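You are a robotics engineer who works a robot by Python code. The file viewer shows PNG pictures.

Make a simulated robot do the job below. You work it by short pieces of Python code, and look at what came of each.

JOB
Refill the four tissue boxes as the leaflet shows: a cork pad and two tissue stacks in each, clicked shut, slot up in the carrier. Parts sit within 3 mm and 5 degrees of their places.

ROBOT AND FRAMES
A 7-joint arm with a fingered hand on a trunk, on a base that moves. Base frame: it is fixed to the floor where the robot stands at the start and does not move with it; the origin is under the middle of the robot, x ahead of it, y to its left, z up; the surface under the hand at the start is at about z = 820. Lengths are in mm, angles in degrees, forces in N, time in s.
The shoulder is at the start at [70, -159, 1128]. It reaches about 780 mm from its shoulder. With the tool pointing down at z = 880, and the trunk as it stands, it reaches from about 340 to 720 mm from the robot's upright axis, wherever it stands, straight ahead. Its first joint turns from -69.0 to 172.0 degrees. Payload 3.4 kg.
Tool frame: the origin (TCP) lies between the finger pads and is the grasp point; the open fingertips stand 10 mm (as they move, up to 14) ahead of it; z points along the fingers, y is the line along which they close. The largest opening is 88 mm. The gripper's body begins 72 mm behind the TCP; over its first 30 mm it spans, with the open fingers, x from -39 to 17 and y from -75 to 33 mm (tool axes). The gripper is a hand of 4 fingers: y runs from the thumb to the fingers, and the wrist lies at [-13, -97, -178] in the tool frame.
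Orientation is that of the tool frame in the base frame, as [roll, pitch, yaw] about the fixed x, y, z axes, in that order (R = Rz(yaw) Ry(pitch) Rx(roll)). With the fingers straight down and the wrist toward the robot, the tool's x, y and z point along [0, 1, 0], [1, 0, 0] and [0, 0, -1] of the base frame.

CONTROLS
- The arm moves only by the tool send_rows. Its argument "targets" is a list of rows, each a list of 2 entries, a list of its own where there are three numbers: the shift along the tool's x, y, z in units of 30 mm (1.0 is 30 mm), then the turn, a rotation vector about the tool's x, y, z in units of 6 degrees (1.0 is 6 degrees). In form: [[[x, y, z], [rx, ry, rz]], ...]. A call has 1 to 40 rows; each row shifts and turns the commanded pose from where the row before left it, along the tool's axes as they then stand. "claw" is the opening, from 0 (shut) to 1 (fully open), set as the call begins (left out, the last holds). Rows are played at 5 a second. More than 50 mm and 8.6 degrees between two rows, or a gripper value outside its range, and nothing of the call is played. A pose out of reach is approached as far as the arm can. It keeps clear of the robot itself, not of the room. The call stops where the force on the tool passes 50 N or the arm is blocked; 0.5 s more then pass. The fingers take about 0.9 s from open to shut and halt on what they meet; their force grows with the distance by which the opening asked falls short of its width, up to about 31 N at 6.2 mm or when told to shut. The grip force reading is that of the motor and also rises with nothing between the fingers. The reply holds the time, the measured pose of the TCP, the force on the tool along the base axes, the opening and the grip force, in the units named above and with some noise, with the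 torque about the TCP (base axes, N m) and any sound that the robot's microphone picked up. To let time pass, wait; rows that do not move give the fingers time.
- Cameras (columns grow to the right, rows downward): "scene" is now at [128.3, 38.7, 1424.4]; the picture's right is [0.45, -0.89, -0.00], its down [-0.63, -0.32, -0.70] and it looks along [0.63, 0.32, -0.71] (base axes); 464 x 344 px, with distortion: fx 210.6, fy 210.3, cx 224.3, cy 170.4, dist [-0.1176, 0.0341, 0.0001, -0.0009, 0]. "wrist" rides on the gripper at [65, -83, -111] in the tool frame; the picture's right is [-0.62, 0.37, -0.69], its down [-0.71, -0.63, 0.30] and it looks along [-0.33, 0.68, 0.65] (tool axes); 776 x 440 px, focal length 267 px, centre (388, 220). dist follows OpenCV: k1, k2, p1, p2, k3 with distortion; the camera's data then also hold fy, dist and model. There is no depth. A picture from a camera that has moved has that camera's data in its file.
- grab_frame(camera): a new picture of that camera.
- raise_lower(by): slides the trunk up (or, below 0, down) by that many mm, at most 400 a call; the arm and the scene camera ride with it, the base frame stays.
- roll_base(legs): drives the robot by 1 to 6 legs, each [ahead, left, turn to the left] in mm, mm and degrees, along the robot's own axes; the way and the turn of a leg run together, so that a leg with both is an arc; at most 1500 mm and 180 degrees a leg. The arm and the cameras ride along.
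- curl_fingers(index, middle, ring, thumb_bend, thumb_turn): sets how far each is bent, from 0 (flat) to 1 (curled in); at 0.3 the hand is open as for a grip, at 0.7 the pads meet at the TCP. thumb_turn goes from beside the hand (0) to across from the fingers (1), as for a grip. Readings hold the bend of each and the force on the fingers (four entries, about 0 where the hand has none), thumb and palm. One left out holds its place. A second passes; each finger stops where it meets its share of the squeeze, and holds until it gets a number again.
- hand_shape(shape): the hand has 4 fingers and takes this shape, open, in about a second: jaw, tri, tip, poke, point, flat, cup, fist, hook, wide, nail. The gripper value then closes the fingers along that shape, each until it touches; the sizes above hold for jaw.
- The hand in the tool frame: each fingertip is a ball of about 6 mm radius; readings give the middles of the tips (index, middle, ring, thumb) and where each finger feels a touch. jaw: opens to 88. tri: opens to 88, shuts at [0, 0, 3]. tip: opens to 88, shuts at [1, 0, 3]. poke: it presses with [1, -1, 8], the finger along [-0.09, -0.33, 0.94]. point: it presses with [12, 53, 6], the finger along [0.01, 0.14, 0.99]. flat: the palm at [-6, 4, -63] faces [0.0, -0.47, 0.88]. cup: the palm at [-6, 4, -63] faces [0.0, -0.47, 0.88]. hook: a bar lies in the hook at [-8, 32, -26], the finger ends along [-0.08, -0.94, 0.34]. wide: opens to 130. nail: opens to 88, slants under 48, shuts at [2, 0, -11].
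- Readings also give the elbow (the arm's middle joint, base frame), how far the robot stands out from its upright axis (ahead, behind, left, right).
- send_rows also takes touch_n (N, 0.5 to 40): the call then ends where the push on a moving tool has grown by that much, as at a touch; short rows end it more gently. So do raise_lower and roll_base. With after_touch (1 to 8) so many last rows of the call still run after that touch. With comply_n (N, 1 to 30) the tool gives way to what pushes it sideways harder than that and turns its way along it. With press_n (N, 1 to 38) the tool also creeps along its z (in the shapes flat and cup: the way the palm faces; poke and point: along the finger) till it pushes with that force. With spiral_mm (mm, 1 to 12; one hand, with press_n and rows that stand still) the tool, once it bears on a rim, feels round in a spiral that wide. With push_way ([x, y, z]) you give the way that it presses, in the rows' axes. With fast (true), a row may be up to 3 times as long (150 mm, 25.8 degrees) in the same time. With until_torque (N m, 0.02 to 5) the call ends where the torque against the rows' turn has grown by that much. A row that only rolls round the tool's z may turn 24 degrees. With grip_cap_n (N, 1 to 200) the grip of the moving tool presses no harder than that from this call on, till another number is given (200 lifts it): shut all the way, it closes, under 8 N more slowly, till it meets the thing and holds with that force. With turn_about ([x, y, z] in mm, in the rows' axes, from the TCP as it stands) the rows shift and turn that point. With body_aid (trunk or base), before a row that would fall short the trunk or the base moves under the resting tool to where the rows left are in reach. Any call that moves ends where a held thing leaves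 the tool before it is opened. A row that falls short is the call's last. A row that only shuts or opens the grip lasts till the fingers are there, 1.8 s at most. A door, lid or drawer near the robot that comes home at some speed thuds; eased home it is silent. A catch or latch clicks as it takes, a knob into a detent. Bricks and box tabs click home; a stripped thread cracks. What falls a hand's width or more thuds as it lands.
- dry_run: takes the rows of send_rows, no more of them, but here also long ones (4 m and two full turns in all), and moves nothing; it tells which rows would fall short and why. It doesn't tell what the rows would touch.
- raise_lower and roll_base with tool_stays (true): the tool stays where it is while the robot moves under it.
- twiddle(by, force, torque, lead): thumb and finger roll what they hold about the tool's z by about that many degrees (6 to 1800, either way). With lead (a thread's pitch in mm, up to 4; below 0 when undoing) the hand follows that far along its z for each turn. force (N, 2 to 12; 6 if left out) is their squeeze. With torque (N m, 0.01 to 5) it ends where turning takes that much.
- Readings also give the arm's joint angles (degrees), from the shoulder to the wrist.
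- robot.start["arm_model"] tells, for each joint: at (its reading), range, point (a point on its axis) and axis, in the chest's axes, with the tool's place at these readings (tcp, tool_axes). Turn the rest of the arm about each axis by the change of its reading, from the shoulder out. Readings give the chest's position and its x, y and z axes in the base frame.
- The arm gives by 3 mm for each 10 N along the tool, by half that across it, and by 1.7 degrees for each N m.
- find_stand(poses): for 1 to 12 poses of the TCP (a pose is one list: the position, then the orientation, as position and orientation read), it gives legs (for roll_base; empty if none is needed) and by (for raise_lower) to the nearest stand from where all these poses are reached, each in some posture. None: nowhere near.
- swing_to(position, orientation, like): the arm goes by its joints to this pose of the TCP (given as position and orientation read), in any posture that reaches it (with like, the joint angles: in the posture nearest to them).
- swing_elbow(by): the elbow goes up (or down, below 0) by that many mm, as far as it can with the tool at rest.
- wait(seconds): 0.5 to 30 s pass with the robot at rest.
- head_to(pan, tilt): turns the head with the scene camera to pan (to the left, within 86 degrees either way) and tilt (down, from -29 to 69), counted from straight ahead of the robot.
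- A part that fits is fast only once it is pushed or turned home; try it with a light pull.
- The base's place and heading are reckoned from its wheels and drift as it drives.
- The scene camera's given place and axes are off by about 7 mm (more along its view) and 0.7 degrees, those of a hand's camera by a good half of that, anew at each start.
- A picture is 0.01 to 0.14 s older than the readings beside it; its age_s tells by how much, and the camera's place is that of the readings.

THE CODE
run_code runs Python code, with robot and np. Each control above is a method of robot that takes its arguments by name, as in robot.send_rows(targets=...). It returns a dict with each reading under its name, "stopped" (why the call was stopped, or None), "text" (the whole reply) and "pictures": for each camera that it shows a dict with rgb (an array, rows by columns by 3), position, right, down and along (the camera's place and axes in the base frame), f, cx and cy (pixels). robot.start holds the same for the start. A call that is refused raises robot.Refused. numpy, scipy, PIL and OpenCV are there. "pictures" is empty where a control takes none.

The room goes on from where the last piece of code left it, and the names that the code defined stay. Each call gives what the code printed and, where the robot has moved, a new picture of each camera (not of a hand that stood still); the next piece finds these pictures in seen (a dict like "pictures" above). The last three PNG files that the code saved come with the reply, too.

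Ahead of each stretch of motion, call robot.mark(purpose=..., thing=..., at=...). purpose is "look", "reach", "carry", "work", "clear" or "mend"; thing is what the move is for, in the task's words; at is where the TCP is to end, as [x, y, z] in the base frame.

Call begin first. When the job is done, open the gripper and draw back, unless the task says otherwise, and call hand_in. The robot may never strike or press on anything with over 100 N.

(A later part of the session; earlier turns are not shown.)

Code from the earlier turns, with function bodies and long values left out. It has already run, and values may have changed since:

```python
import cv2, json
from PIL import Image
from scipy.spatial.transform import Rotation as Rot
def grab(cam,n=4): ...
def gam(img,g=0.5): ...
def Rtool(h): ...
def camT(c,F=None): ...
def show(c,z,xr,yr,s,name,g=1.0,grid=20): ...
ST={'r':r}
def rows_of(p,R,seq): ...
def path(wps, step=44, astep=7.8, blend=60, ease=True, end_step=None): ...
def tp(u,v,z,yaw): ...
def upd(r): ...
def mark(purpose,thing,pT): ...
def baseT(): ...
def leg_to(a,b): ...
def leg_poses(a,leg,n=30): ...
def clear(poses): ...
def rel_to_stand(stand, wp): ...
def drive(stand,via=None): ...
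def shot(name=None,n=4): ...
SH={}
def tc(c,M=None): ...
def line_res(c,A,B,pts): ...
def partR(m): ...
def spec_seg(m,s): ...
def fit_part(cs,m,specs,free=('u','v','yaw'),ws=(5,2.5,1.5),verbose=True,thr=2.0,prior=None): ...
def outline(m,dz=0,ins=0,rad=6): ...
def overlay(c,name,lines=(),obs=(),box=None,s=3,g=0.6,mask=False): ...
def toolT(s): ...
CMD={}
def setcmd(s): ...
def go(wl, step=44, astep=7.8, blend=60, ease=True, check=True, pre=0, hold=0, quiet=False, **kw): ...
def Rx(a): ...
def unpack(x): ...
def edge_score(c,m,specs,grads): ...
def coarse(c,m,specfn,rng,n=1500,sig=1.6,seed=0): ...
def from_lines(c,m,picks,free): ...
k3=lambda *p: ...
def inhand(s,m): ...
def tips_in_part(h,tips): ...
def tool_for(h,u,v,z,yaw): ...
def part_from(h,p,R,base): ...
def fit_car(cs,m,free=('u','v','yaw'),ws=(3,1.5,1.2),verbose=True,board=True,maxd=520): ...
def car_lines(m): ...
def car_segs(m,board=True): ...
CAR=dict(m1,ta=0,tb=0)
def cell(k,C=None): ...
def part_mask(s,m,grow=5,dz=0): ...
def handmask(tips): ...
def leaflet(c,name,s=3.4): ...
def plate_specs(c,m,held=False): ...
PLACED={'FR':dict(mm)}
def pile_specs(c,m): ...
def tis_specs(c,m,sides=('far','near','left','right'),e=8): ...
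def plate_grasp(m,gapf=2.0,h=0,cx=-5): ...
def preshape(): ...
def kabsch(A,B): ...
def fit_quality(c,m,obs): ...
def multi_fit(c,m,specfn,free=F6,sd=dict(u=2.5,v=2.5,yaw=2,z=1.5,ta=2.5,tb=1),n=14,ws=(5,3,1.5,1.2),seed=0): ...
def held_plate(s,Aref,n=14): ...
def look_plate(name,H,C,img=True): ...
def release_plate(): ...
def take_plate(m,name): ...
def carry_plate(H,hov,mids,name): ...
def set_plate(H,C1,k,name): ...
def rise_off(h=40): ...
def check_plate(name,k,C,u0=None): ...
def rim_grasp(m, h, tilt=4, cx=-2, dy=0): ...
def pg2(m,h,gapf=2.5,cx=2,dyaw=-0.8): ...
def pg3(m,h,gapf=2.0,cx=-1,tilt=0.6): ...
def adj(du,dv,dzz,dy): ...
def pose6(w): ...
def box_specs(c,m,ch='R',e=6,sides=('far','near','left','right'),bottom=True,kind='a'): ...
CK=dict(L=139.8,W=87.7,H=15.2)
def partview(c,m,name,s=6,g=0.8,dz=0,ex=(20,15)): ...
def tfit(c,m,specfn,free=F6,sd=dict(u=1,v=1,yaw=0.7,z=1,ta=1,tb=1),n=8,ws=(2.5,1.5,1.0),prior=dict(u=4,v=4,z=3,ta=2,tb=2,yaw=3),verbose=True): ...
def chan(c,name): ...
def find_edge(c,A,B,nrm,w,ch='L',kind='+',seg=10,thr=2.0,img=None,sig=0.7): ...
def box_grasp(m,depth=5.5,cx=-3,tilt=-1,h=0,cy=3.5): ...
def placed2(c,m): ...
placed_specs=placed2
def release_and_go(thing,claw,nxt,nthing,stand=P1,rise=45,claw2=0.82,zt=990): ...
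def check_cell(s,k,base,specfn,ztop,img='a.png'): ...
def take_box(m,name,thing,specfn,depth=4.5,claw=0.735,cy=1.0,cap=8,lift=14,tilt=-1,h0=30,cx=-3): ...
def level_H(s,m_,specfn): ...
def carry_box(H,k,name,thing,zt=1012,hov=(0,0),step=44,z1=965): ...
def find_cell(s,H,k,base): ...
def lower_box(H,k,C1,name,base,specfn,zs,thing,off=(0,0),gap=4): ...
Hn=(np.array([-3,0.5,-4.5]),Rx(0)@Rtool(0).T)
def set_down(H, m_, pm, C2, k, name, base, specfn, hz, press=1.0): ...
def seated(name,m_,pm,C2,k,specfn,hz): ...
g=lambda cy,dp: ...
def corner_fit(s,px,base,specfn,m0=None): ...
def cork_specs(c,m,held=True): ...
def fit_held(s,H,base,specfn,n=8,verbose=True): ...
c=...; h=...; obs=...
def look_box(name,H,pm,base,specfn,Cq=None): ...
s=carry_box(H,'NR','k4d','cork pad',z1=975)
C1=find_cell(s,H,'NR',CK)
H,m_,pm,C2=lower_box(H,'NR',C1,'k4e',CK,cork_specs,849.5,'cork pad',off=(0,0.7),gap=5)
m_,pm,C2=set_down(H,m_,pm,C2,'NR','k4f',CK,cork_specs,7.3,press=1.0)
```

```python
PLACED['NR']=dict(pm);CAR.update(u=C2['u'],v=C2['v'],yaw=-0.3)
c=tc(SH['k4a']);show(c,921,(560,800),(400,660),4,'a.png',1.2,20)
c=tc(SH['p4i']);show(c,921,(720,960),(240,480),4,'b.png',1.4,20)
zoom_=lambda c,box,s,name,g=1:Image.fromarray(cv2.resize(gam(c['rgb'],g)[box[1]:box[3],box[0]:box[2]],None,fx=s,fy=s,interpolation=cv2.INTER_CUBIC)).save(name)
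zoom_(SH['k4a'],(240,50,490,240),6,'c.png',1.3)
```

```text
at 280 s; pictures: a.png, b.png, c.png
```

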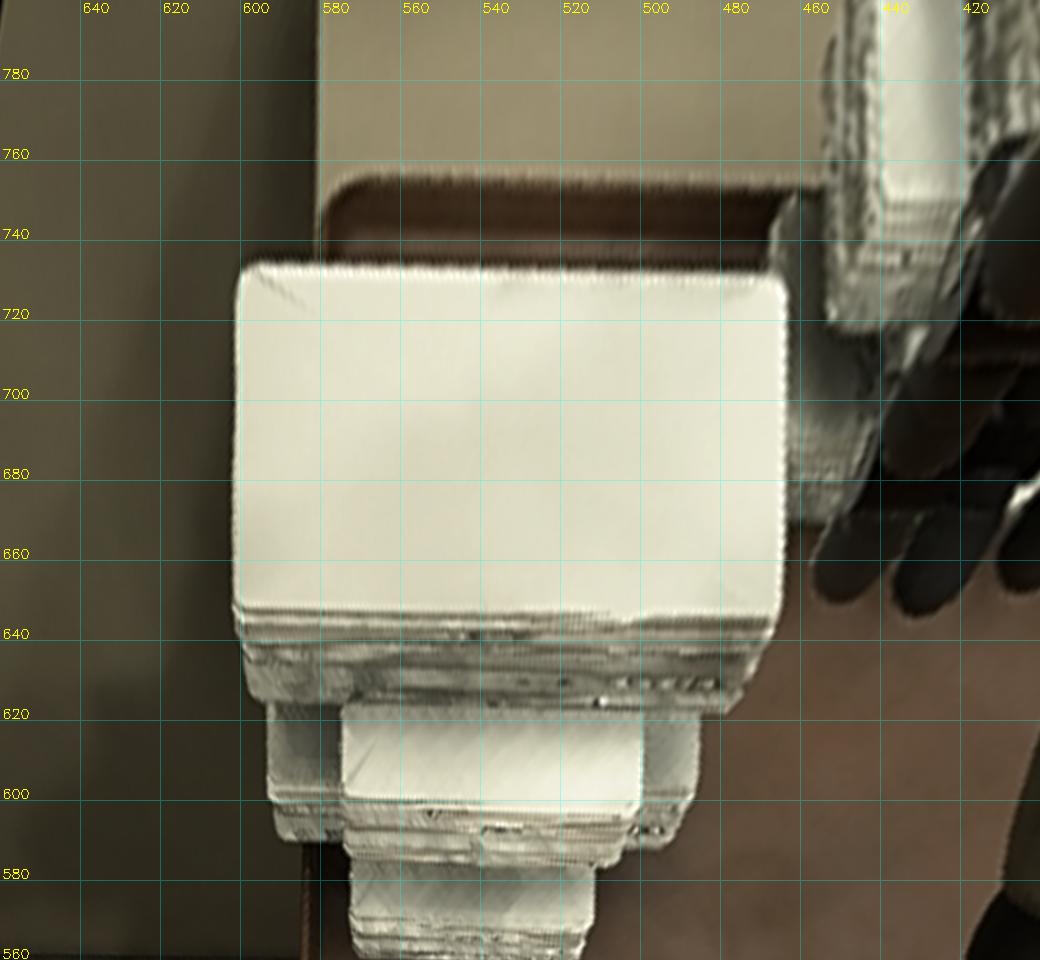

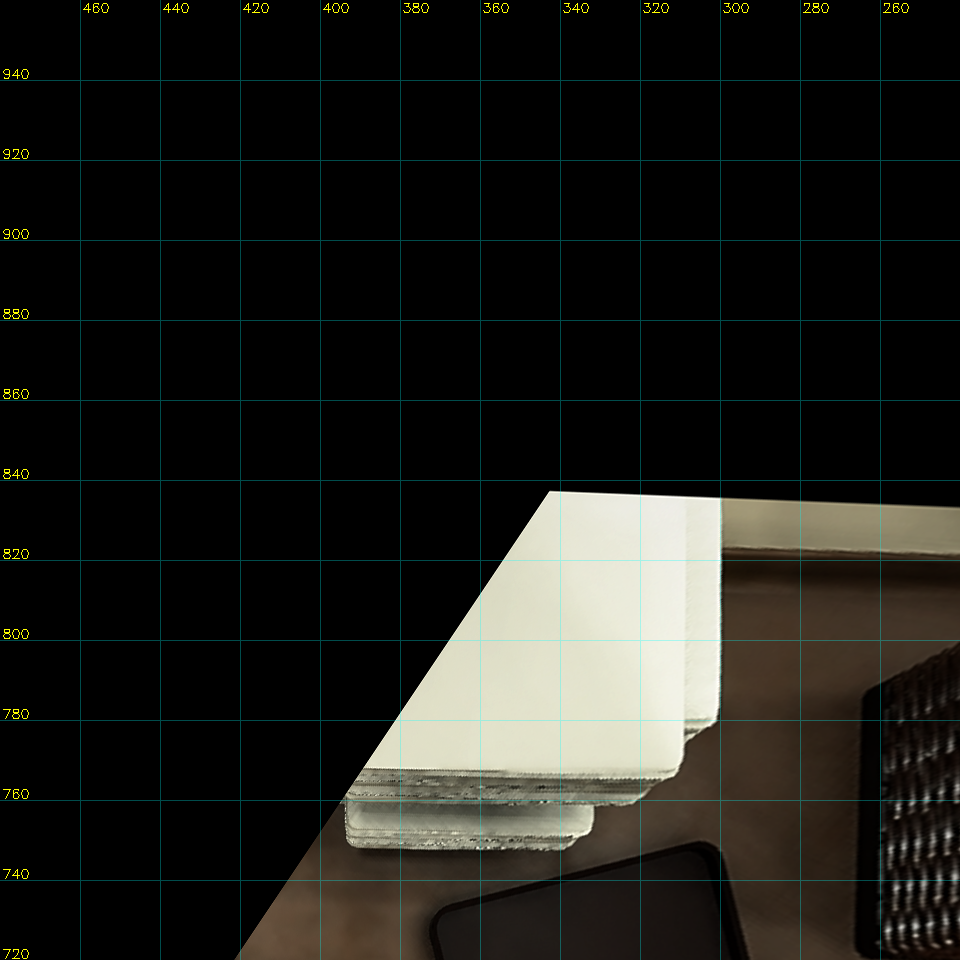

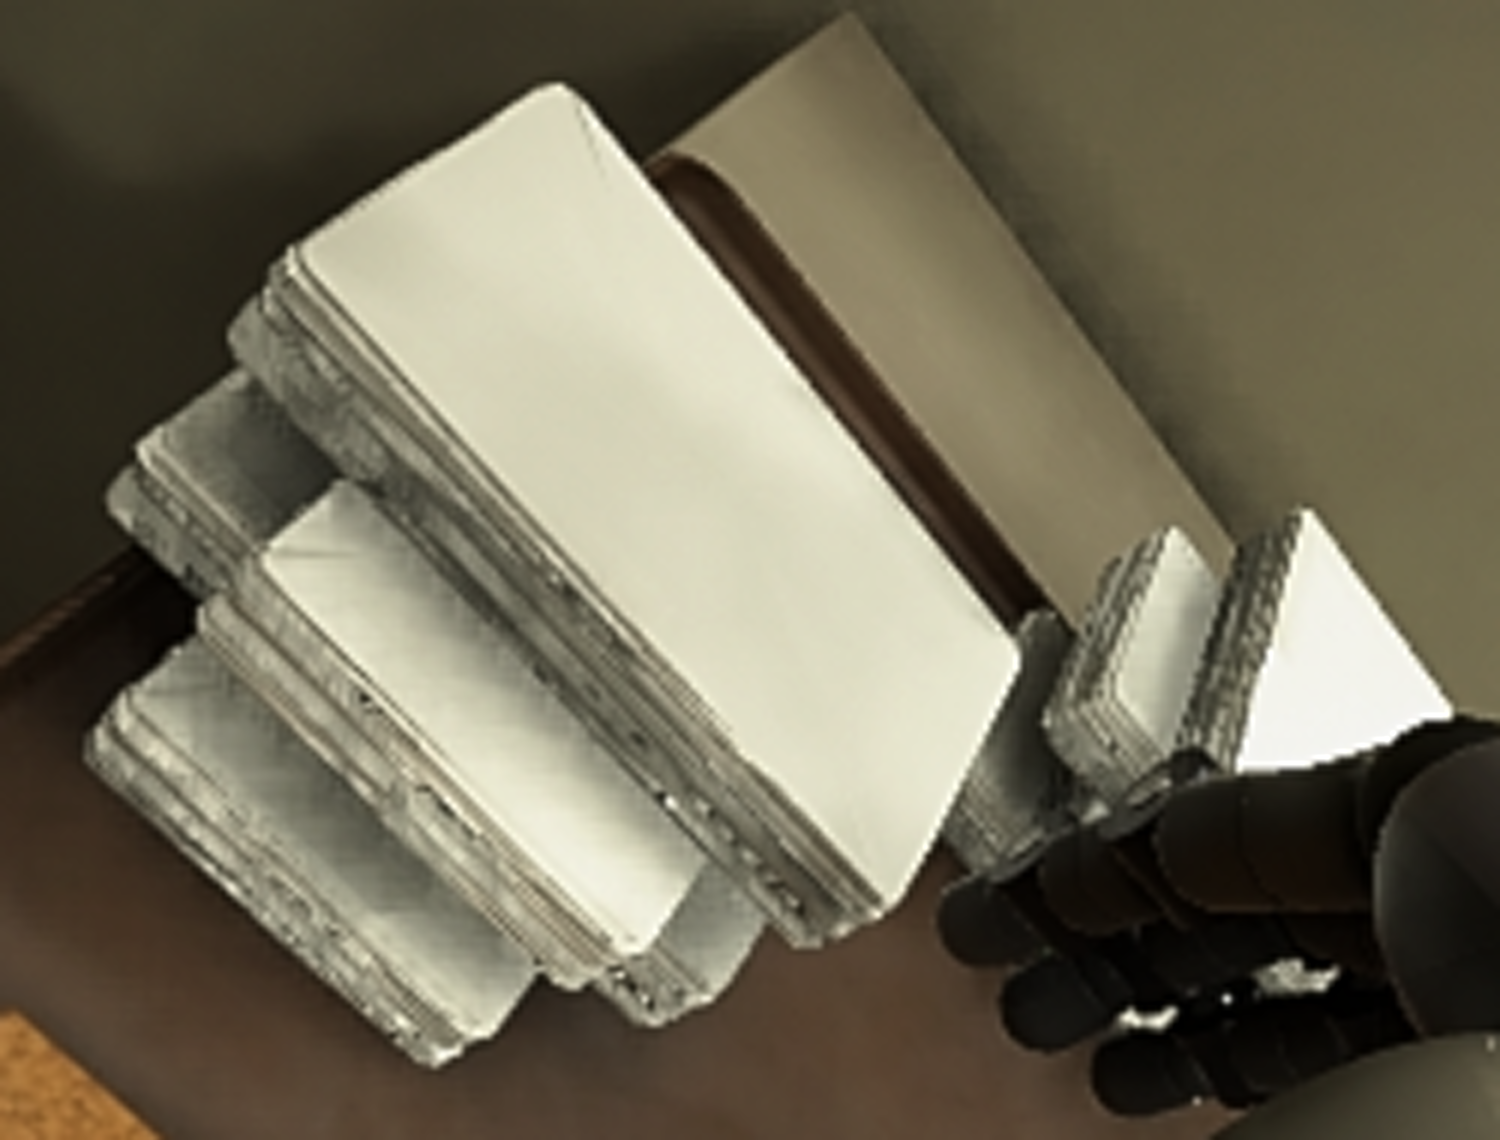

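```python
def dry_from(stand,wl,dzc=0):
    up=(CMD['p']+[0,0,140],CMD['R'])
    w=[(CMD['p'],CMD['R']),up]+[(lambda q:(q[0]+[0,0,-dzc],q[1]))(rel_to_stand(stand,x)) for x in wl]
    seq=path(w,80,14,ease=False)
    return robot.dry_run(targets=rows_of(CMD['p'],CMD['R'],seq))['text']
stands=[(130,80,45),(150,100,60),(150,100,70),(170,120,80),(200,150,90),(200,100,90),(200,50,90),(150,110,45),(190,140,0),(200,160,0),(170,150,20)]
for st in stands:
    out=[]
    for nm,(u,v) in(('t1',(690,532)),('t2',(839,354))):
        for yaw in(0,90,-90):
            t=dry_from(st,[tp(u,v,990,yaw),tp(u,v,835,yaw)]);out.append('%s/%d:%s'%(nm,yaw,'OK' if 'every row' in t else '--'))
    print(st,clear([st]),' '.join(out))
print(t)
```

```text
(130, 80, 45) (26, 33) t1/0:-- t1/90:-- t1/-90:-- t2/0:OK t2/90:-- t2/-90:--
(150, 100, 60) (20, 19) t1/0:OK t1/90:-- t1/-90:-- t2/0:OK t2/90:-- t2/-90:--
(150, 100, 70) (40, 33) t1/0:OK t1/90:-- t1/-90:-- t2/0:OK t2/90:-- t2/-90:--
(170, 120, 80) (35, 36) t1/0:OK t1/90:-- t1/-90:-- t2/0:OK t2/90:OK t2/-90:--
(200, 150, 90) (26, 27) t1/0:OK t1/90:OK t1/-90:-- t2/0:OK t2/90:OK t2/-90:--
(200, 100, 90) (26, 77) t1/0:OK t1/90:OK t1/-90:-- t2/0:OK t2/90:OK t2/-90:--
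(200, 50, 90) (26, 127) t1/0:OK t1/90:OK t1/-90:-- t2/0:OK t2/90:OK t2/-90:--
(150, 110, 45) (6, 3) t1/0:OK t1/90:-- t1/-90:-- t2/0:OK t2/90:-- t2/-90:--
(190, 140, 0) (30, 43) t1/0:-- t1/90:-- t1/-90:-- t2/0:-- t2/90:-- t2/-90:--
(200, 160, 0) (20, 23) t1/0:-- t1/90:-- t1/-90:-- t2/0:-- t2/90:-- t2/-90:--
(170, 150, 20) (6, -2) t1/0:-- t1/90:-- t1/-90:-- t2/0:OK t2/90:-- t2/-90:--
would fall short: row 9, 10, 11, 12 (row 9: the arm is stretched; short by 31.0 mm and 8.0 degrees; no clear posture reaches the last pose from here; it does with the base 200.0 mm ahead and 0.0 to the left; with body_aid the robot looks for a place from which the rows are in reach)
fingertips at the last pose, as now bent (base frame): [[823.0, 90.0, 834.0], [810.0, 94.0, 832.0], [796.0, 95.0, 835.0], [824.0, 190.0, 834.0]]
at 280 s; pictures: scene, wrist
```

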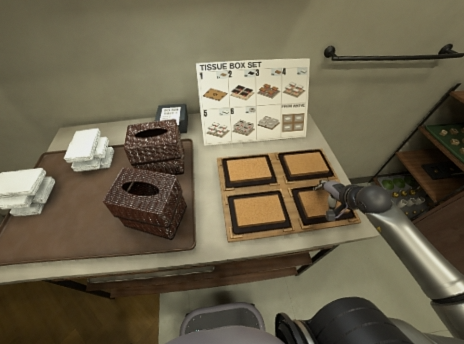

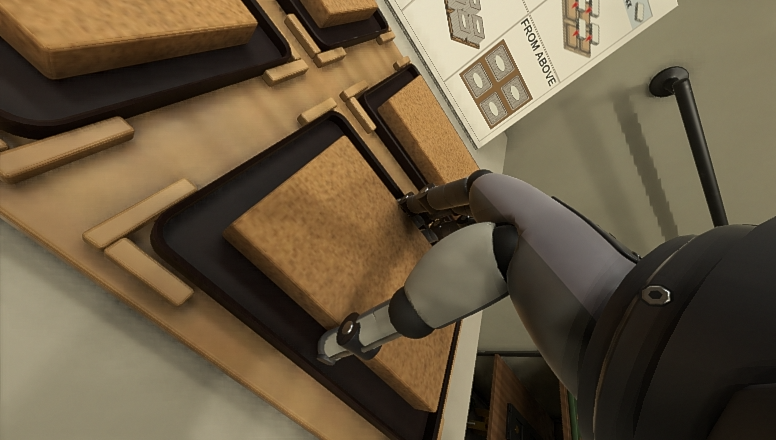

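```python
P2=(195,90,90)
def dry_txt(stand,wl):
    t=dry_from(stand,wl);return 'OK' if 'every row' in t else t[:110]
for st in[(130,-60,45),(130,-120,45),(130,-180,45),(130,-60,35),(130,-120,35)]:
    print(st,clear([st]),clear(leg_poses(np.array(st,float),leg_to(np.array(st,float),P2))),clear(leg_poses(np.array(P2,float),leg_to(np.array(P2,float),st))))
    for k in('FL','FR','NL','NR'):
        u,v,y=cell(k,CAR);print('    ',k,dry_txt(st,[tp(u,v,1005,0),tp(u,v,860,0)]))
for nm,(u,v) in(('t1',(690,532)),('t2',(839,354))):
    for yaw in(0,90): print(nm,yaw,dry_txt(P2,[tp(u,v,1020,yaw),tp(u,v,835,yaw)]))
print(baseT())
```

```text
(130, -60, 45) (26, 173) (5, 87) (5, 87)
     FL OK
     FR would fall short: row 5, 6, 7, 8 (row 5: joint 7 at its end (1 is at the shoulder); short by 21.0 mm and 2.0 d
     NL would fall short: row 4, 5, 6, 7 (row 4: joint 4 at its end (1 is at the shoulder); short by 30.0 mm and 6.0 d
     NR would fall short: row 5, 6, 7, 8, 9 (row 5: joint 2, 7 at its end (1 is at the shoulder); short by 25.0 mm and
(130, -120, 45) (26, 233) (-1, 87) (-1, 87)
     FL OK
     FR OK
     NL would fall short: row 4, 5, 6, 7 (row 4: joint 4 at its end (1 is at the shoulder); short by 28.0 mm and 7.0 d
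     NR would fall short: row 5, 6, 7, 8 (row 5: joint 2, 7 at its end (1 is at the shoulder); short by 38.0 mm and 5.
(130, -180, 45) (26, 293) (-6, 87) (-6, 87)
     FL OK
     FR OK
     NL would fall short: row 4, 5, 6, 7 (row 4: joint 4 at its end (1 is at the shoulder); short by 24.0 mm and 7.0 d
     NR would fall short: row 5, 6, 7 (row 5: joint 2, 4 at its end (1 is at the shoulder); short by 66.0 mm and 10.0 
(130, -60, 35) (28, 180) (-8, 87) (-8, 87)
     FL OK
     FR OK
     NL would fall short: row 4, 5, 6 (row 4: joint 4 at its end (1 is at the shoulder); short by 39.0 mm and 10.0 deg
     NR would fall short: row 5, 6, 7 (row 5: joint 2, 7 at its end (1 is at the shoulder); short by 51.0 mm and 6.0 d
(130, -120, 35) (28, 240) (-15, 87) (-15, 87)
     FL OK
     FR OK
     NL would fall short: row 4, 5, 6 (row 4: joint 4 at its end (1 is at the shoulder); short by 37.0 mm and 12.0 deg
     NR would fall short: row 5, 6, 7 (row 5: joint 2, 7 at its end (1 is at the shoulder); short by 17.0 mm and 2.0 d
t1 0 OK
t1 90 OK
t2 0 OK
t2 90 OK
[127.64 -59.     1.1 ]
at 280 s; pictures: scene, wrist
```

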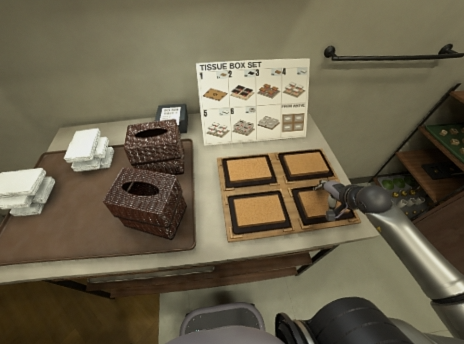

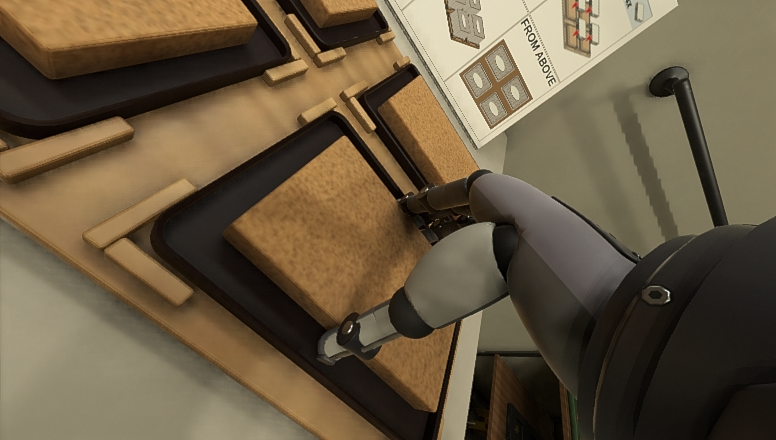

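```python
def legclear(a,b):
    a=np.array(a,float);return min(clear(leg_poses(a,leg_to(a,b))))
Pa=(150,100,68);Pb=(190,100,90);Pc=(170,115,80)
print(clear([Pa]),clear([Pb]),clear([Pc]))
res=[]
for h in(0,15,30,45):
    for u0 in(30,80,130):
        for v0 in(-200,-130,-60):
            st=(u0,v0,h);lc=[legclear(p,st) for p in(Pa,Pb,Pc)]
            if max(lc)<10: continue
            ok=[k for k in('FL','FR','NL','NR') if dry_txt(st,[tp(*cell(k,CAR)[:2],1005,0),tp(*cell(k,CAR)[:2],860,0)])=='OK']
            print(st,lc,ok)
```

```text
(36, 30) (36, 77) (35, 41)
(30, -130, 0) [12, -12, -3] ['FL', 'FR', 'NL', 'NR']
(30, -60, 0) [20, 1, 8] ['FL', 'NL', 'NR']
(30, -200, 15) [16, -6, 2] ['FL', 'FR', 'NL', 'NR']
(30, -130, 15) [22, 5, 12] ['FL', 'FR', 'NL', 'NR']
(30, -60, 15) [27, 16, 20] ['FL', 'NL', 'NR']
(80, -60, 15) [15, -3, 3] ['FL', 'FR', 'NL', 'NR']
(30, -200, 30) [28, 16, 21] ['FL', 'FR', 'NL', 'NR']
(30, -130, 30) [30, 23, 28] ['FL', 'FR', 'NL', 'NR']
(30, -60, 30) [30, 29, 34] ['FL', 'NL', 'NR']
(80, -200, 30) [14, -5, 2] ['FL', 'FR', 'NL', 'NR']
(80, -130, 30) [20, 4, 10] ['FL', 'FR', 'NR']
(80, -60, 30) [25, 13, 17] ['FL', 'FR', 'NR']
(30, -200, 45) [30, 29, 34] ['FL', 'FR', 'NL', 'NR']
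(30, -130, 45) [30, 33, 35] ['FL', 'FR', 'NL']
(30, -60, 45) [30, 35, 35] ['FL', 'NL']
(80, -200, 45) [30, 17, 24] ['FL', 'FR']
(80, -130, 45) [30, 23, 29] ['FL', 'FR']
(80, -60, 45) [30, 28, 33] ['FL']
(130, -200, 45) [10, -7, -1] ['FL', 'FR']
(130, -130, 45) [13, -1, 5] ['FL', 'FR']
(130, -60, 45) [17, 6, 10] ['FL']
at 280 s; pictures: scene, wrist
```

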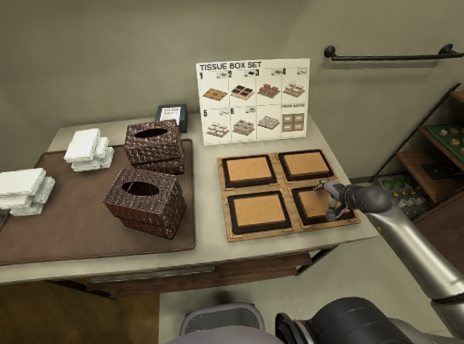

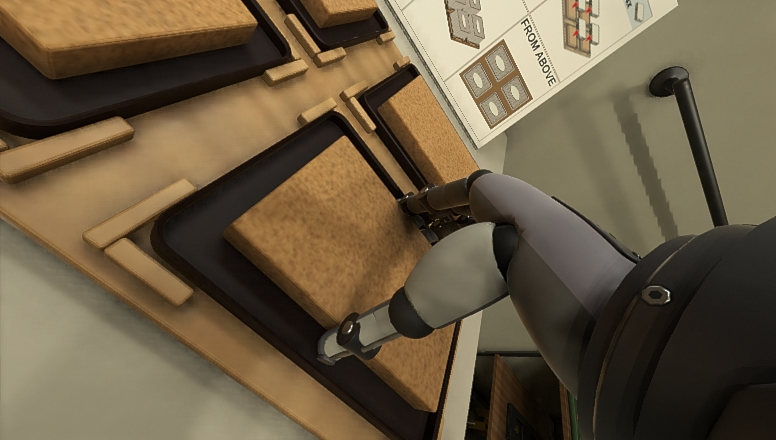

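```python
Q2=(30,-130,30)
print(legclear(baseT(),Pa),legclear(baseT(),(140,100,62)),clear([(140,100,62)]))
r=release_and_go('cork pad',0.73,(690,532,910,-1),'tissue stack',stand=Pa,claw2=0.735,zt=1015)
s=shot('k4g');setcmd(s)
robot.mark(purpose='look',thing='floor to the right of the base',at=[float(x) for x in ST['r']['position']])
r=upd(robot.head_to(pan=-65,tilt=55))
c=camT(grab('scene'));show(c,0,(-600,900),(-1200,300),0.7,'a.png',0.7,100)
```

```text
-9 0 (33, 21)
t 282.6 TCP [ 534.33 -414.46  890.8 ] yaw 1.1 tilt [ 1.11 -0.48] F [-0.7, 0.3, 0.4] T [-0.01, 0.01, 0.01] gap 94.8 grip 0.1 stop None
  bend [0.29, 0.28, 0.27, 0.18, 0.97] ff [0.1, 0.1, 0.0, 0.1, 0.0, 0.1] tips [[4.7, 49.9, 1.9], [-9.3, 52.3, 2.1], [-23.2, 54.1, -0.9], [-0.5, -52.5, -0.9]]
   ["joints allow a turn about the tool's z of: [340.0, 0.0]"]
[ 736.86 -386.21 1015.  ] -67.90000000000002
t 286.5 TCP [ 738.19 -388.22 1016.2 ] yaw -67.9 tilt [-0.15 -0.17] F [-0.4, 0.6, 0.6] T [0.0, -0.03, 0.02] gap 93.6 grip 0.1 stop None
  bend [0.29, 0.28, 0.27, 0.38, 0.97] ff [0.1, 0.0, 0.1, 0.0, 0.1, 0.0] tips [[4.7, 49.9, 1.9], [-9.3, 52.3, 2.1], [-23.2, 54.1, -0.9], [-0.9, -54.1, -0.4]]
   ["joints allow a turn about the tool's z of: [40.0, -70.0]"]
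scene pos sd [0. 0. 0.]
at 288 s; pictures: scene, wrist, a.png
```

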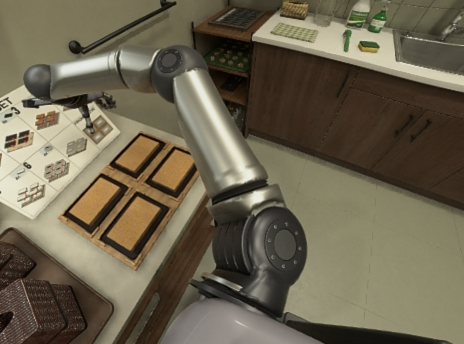

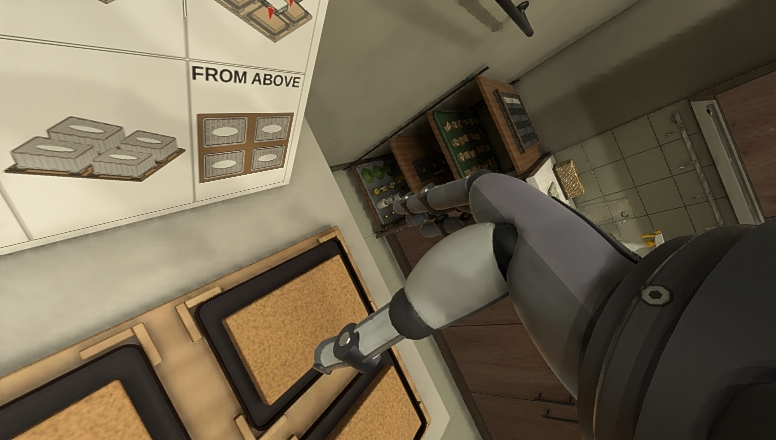

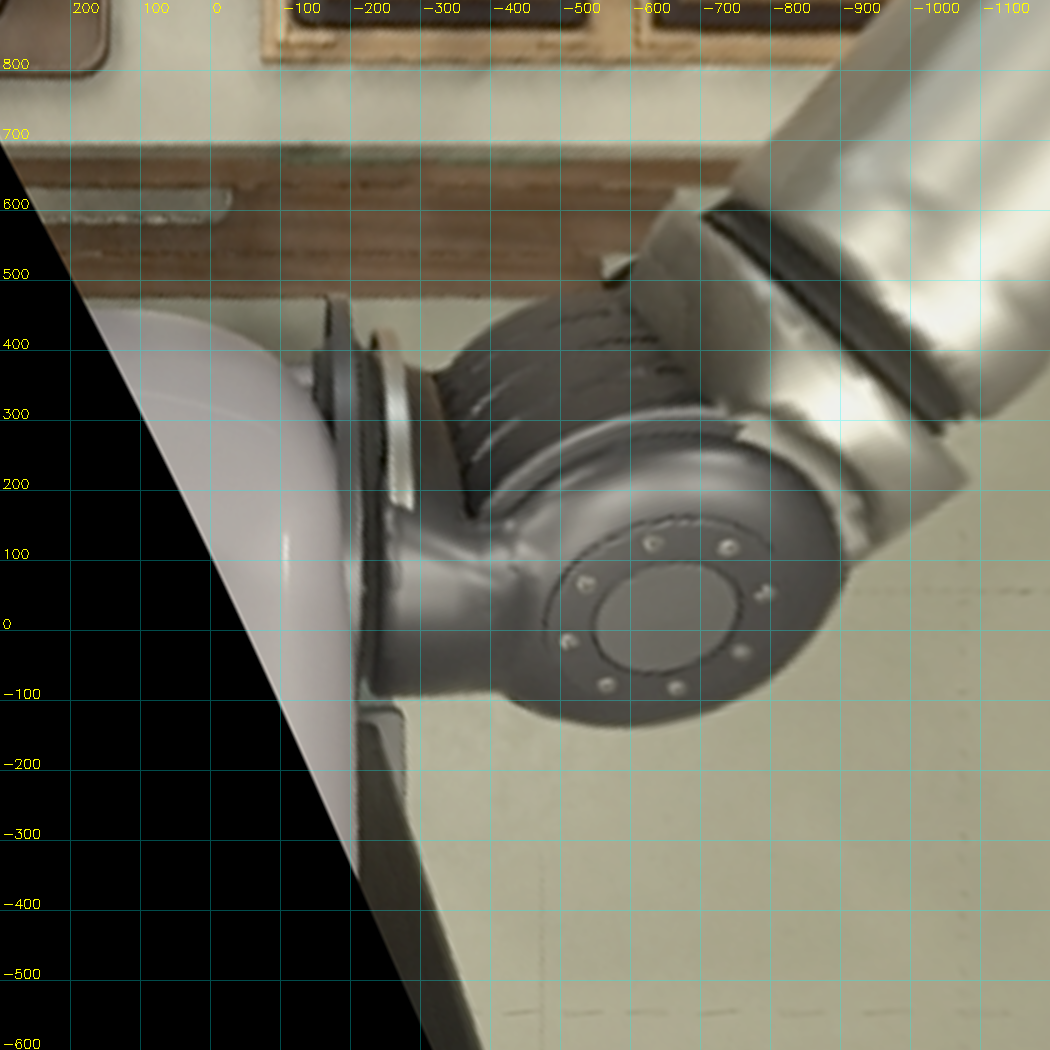

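```python
via=(118,20,38);print(legclear(baseT(),via),legclear(via,Pa))
mark('reach','tissue stack',tp(690,532,916,-1)[0])
r=drive(Pa,via=[via])
s=shot('t1a');setcmd(s);c=tc(s)
show(c,921,(600,790),(430,640),5,'a.png',1.3,10);print(c['position'])
```

```text
37 22
base [156.45 104.06  66.8 ] stop None
t 291.9 TCP [ 702.95  522.3  1018.1 ] yaw -2.1 tilt [ 0.1 -0.1] F [0.8, 0.1, 0.8] T [0.04, 0.0, -0.01] gap 93.5 grip 0.0 stop None
[ 620.1   591.25 1129.14]
at 292 s; pictures: scene, wrist, a.png
```

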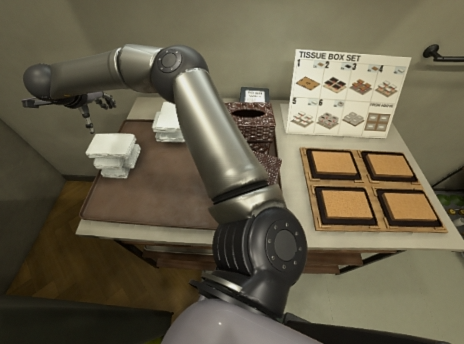

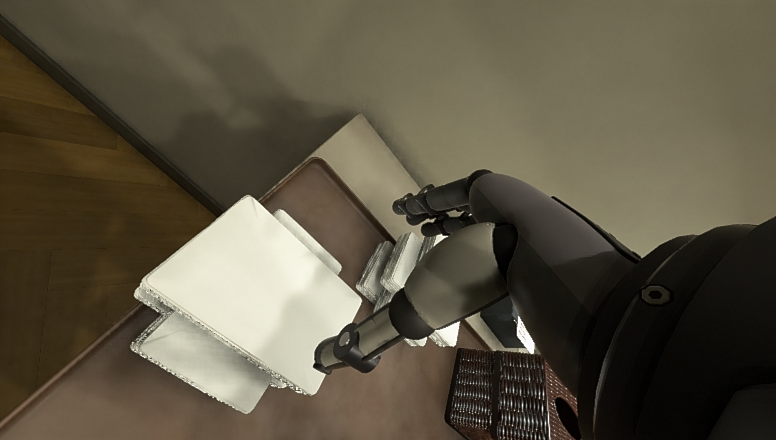

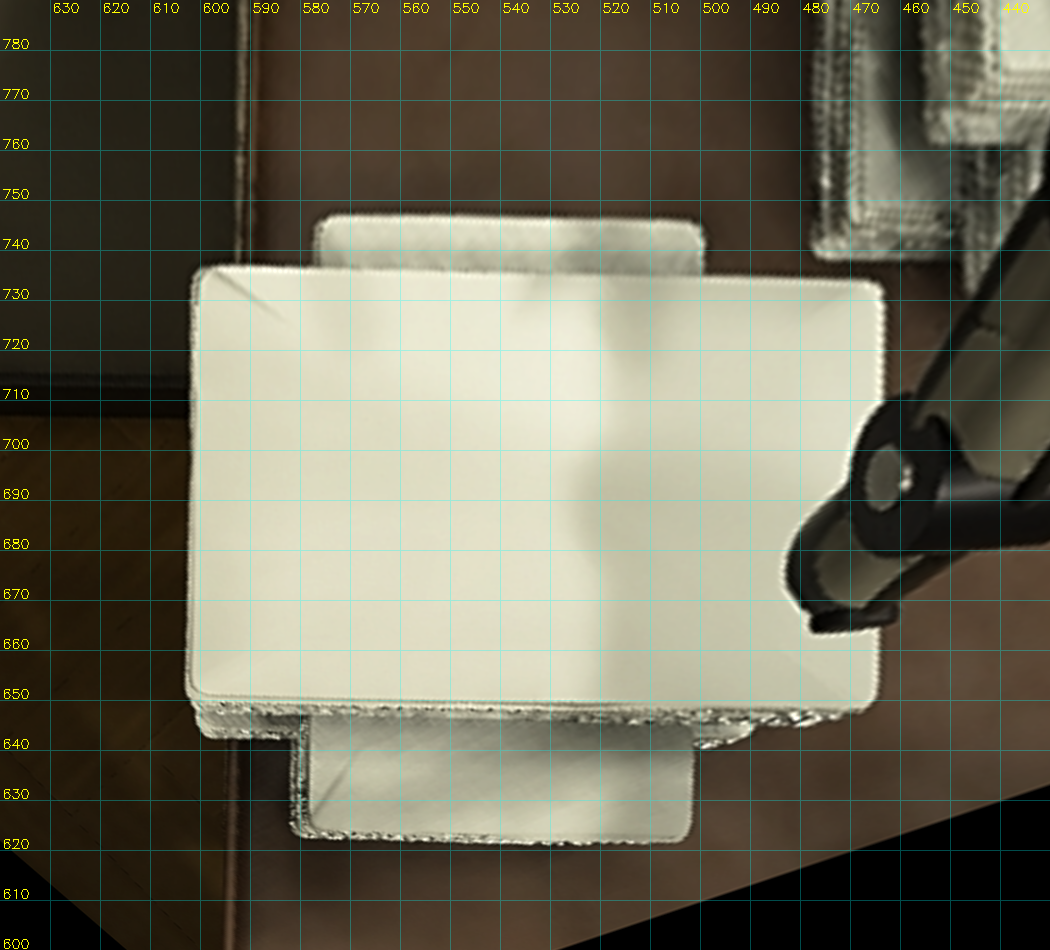

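```python
TS=dict(L=139,W=87,H=24.3,ta=0,tb=0,ti=1.8)
def tspecs(c,m):
    R=partR(m);l=R.T@(c['position']-[m['u'],m['v'],m['z']]);sp_=[];e=7
    for side,d,hw,ext in(('far',l[0],m['W']/2,m['L']/2),('near',-l[0],m['W']/2,m['L']/2),('left',l[1],m['L']/2,m['W']/2),('right',-l[1],m['L']/2,m['W']/2)):
        if d<hw+3: sp_.append((side,1.2,0.3,'-','B',-ext+e,ext-e))
        else:
            sp_.append((side,m['H']-1.0,0.2,'-','B',-ext+e,ext-e))
            if d>hw+15: sp_.append((side,0.2,'ti','f','C',-ext+e,ext-e))
    return sp_
m=dict(TS,u=692,v=533,z=921,yaw=-1.2)
m,obs=fit_part(c,m,tspecs(c,m),free=('u','v','yaw','L','W','ti'),ws=(2.5,1.5,1.2))
overlay(c,'a.png',[outline(m,rad=4),outline(m,m['H'],rad=4)],obs,s=5,g=1.3)
c2=tc(SH['k4a']);m2=dict(m,u=690,v=532.5)
m2,obs2=fit_part(c2,m2,tspecs(c2,m2),free=('u','v','yaw','z','H'),ws=(3,1.5,1.2))
overlay(c2,'b.png',[outline(m2,rad=4),outline(m2,m2['H'],rad=4)],obs2,s=6,g=1.3)
```

```text
{'L': 139.03, 'W': 87.37, 'H': 24.3, 'ta': 0, 'tb': 0, 'ti': 0.76, 'u': 692.73, 'v': 533.05, 'z': 921, 'yaw': -1.27}
    far/- n13 -0.04±0.18 | near/- n12 0.01±0.45 | near/f n12 -0.02±0.57 | left/- n7 0.02±0.26
{'L': 139.03, 'W': 87.37, 'H': 24.3, 'ta': 0, 'tb': 0, 'ti': 0.76, 'u': 689.62, 'v': 532.52, 'z': 921.83, 'yaw': -0.77}
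    far/- n13 0.16±0.15 | near/- n5 0.22±0.22 | near/f n12 -0.21±0.23 | left/- n7 0.05±0.16 | right/- n4 -0.17±0.04
at 292 s; pictures: a.png, b.png
```

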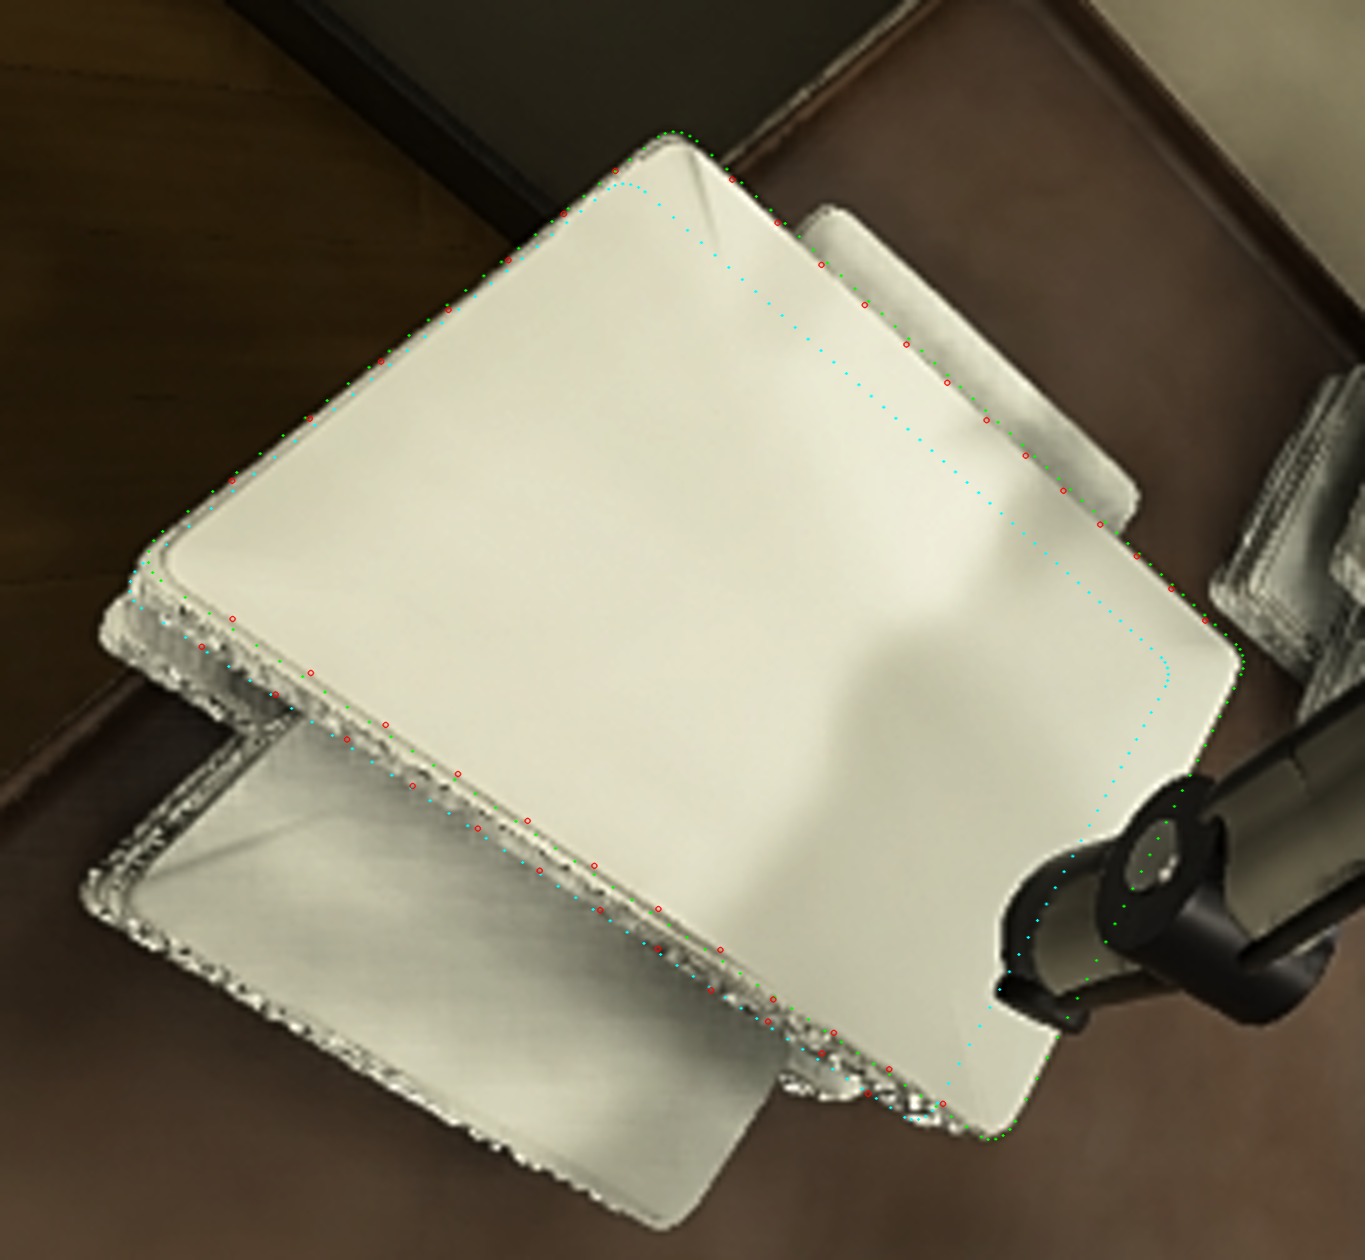

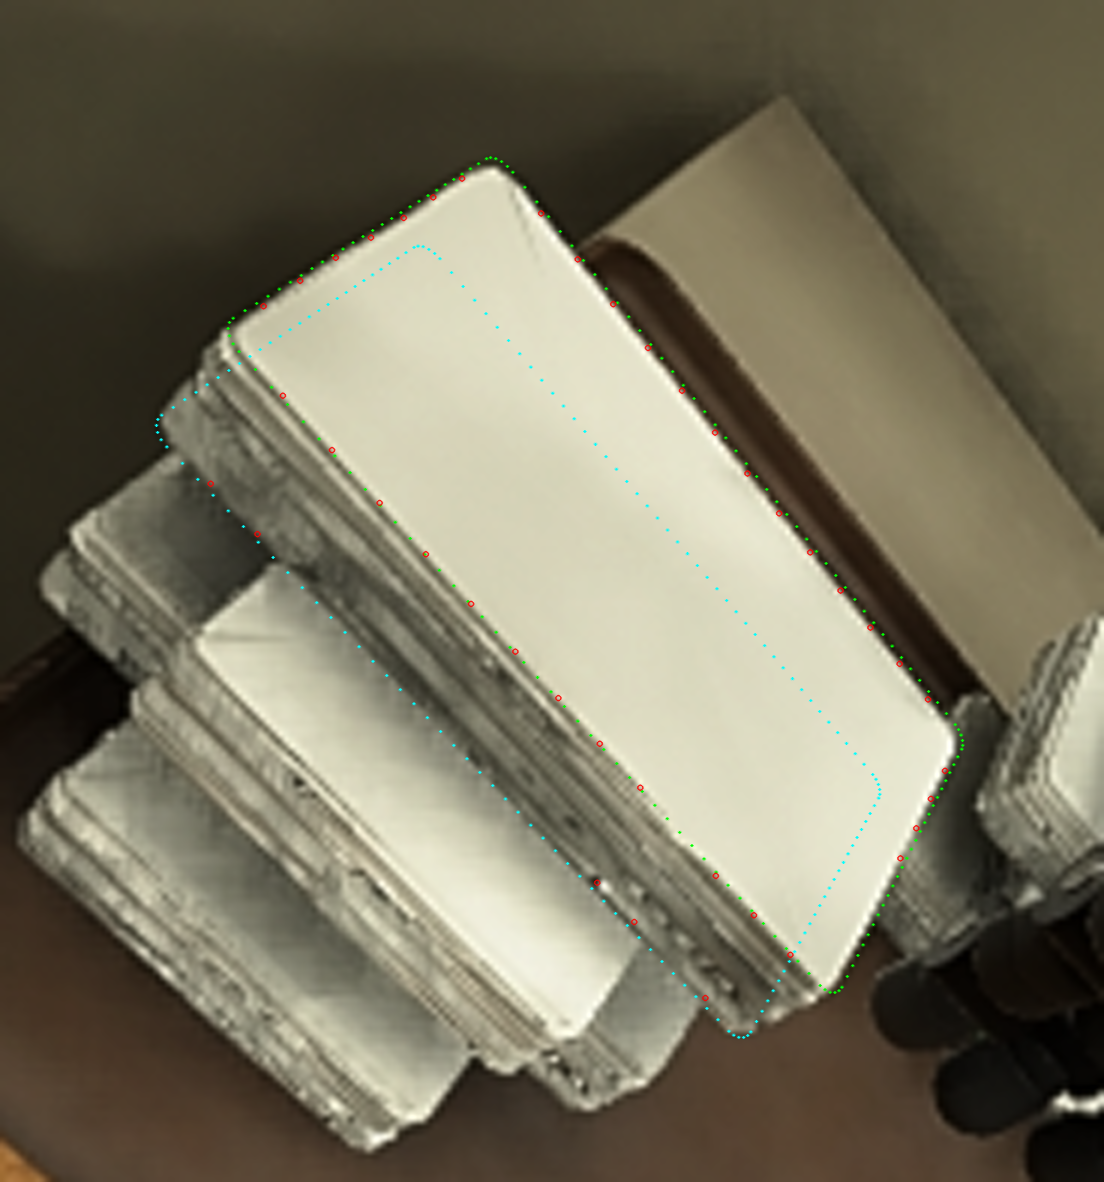

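```python
TS.update(L=139.3,W=87.4,H=24.4,ti=1.0)
m=dict(m,**TS)
def take_box(m,name,thing,specfn,depth=4.5,claw=0.735,cy=1.0,cap=8,lift=14,tilt=-1,h0=30,cx=-3,back=(0,0)):
    base={k:m[k] for k in m if k not in('u','v','z','yaw')}
    g=lambda h:box_grasp(m,depth=depth,cy=cy,h=h,tilt=tilt,cx=cx)
    mark('reach',thing,g(0)[0])
    r=go([g(h0+20),g(h0-12),g(0)],step=26,blend=[25,5],hold=1,claw=claw)
    s=shot(name+'b');c=tc(s);setcmd(s)
    mm,obs=tfit(c,m,specfn,free=('u','v','yaw','z'),n=4,ws=(3,1.5,1.2));A=tips_in_part(inhand(s,mm),r['fingertips']);print(A)
    assert abs(r['wrist_force'][2])<4 and A[:2,2].max()<-2
    r=go([],hold=3,claw=0.0,grip_cap_n=cap)
    assert r['finger forces'][4]>4
    mark('carry',thing,CMD['p']+[back[0],back[1],lift])
    r=go([(CMD['p']+[back[0],back[1],lift],CMD['R'])],step=10,hold=2)
    s=shot(name+'c');setcmd(s)
    m_,obs,c=fit_held(s,(np.array([cx,0.5,-depth]),Rx(1)@Rtool(0).T),base,specfn)
    H=inhand(s,m_);print(H[0],Rot.from_matrix(H[1]@Rtool(0)).as_rotvec(degrees=True),tips_in_part(H,r['fingertips']))
    overlay(c,'a.png',[outline(m_,rad=3),outline(m_,m_['H'],rad=3)],obs,s=3,g=1.1)
    return H,m_
H,m_=take_box(m,'t1','tissue stack',tspecs,depth=6,claw=0.75,cy=1.5)
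```

```text
t 293.9 TCP [693.1  533.88 914.7 ] yaw -1.4 tilt [ 0.89 -0.22] F [-0.1, -0.3, 0.0] T [0.03, -0.02, -0.01] gap 92.8 grip 0.1 stop None
  bend [0.26, 0.27, 0.26, 0.19, 0.97] ff [0.2, 0.0, 0.0, 0.1, 0.1, 0.1] tips [[5.1, 52.3, 0.8], [-7.9, 55.2, 1.3], [-23.1, 55.2, -1.7], [-0.2, -55.7, -1.0]]
   ["joints allow a turn about the tool's z of: [40.0, -70.0]"]
{'L': 139.3, 'W': 87.4, 'H': 24.4, 'ta': 0, 'tb': 0, 'ti': 1.0, 'u': 690.56, 'v': 531.82, 'z': 922.14, 'yaw': -1.29}
    far/- n4 0.09±0.04 | near/- n7 0.92±0.53 | near/f n8 -0.53±0.76 | left/- n7 -0.07±0.39 | right/- n2 -0.05±0.02
   inliers 17
[[ 53.72   8.14  -8.22]
 [ 56.62  -4.87  -8.65]
 [ 56.57 -20.06  -5.6 ]
 [-54.3    2.89  -7.88]]
t 295.2 TCP [692.17 532.79 915.5 ] yaw -1.4 tilt [ 0.89 -0.22] F [-1.0, 0.2, 2.3] T [-0.01, 0.08, -0.01] gap 85.3 grip 7.7 stop None
  bend [0.32, 0.34, 0.35, 0.34, 0.97] ff [4.4, 2.3, 1.5, 0.1, 9.4, 0.0] tips [[5.0, 48.5, 2.8], [-8.3, 45.8, 2.9], [-23.2, 45.7, -0.7], [0.9, -52.5, -0.8]]
   ['mean force: [0.35, -0.08, 1.38]', 'touch: [[5.1, 40.7, -5.9], [-9.4, 40.9, 3.3], [-22.8, 40.1, 0.7], [0.9, -46.9, -6.5]]', "joints allow a turn about the tool's z of: [40.0, -70.0]"]
t 296.3 TCP [692.03 533.76 927.5 ] yaw -1.4 tilt [ 0.79 -0.22] F [0.5, -0.3, 0.1] T [-0.05, 0.01, 0.04] gap 79.4 grip 7.6 stop None
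  bend [0.31, 0.34, 0.34, 0.35, 0.97] ff [5.6, 3.3, 2.1, 0.0, 11.0, 0.0] tips [[5.0, 48.5, 2.8], [-8.7, 45.0, 3.1], [-22.4, 44.5, 0.3], [0.5, -51.7, 0.1]]
   ['mean force: [0.25, -0.04, -0.49]', 'touch: [[5.2, 41.6, -5.6], [-9.3, 41.5, 3.2], [-23.1, 41.5, 0.0], [1.7, -46.0, -7.1]]', "joints allow a turn about the tool's z of: [40.0, -70.0]"]
{'L': 139.3, 'W': 87.4, 'H': 24.4, 'ta': -1.88, 'tb': -0.98, 'ti': 1.0, 'u': 690.57, 'v': 532.19, 'z': 933.84, 'yaw': -2.14}
    far/- n4 -0.05±0.11 | near/- n9 0.03±0.23 | near/f n8 -0.14±0.60 | left/- n7 -0.11±0.70 | right/- n2 0.09±0.17
   inliers 24
[-3.24 -1.07 -5.84] [-0.19 -1.73  0.85] [[ 49.41   9.23  -8.54]
 [ 46.11  -4.5   -9.24]
 [ 45.82 -18.29  -6.86]
 [-50.7    3.17  -5.66]]
at 296 s; pictures: scene, wrist, a.png
```

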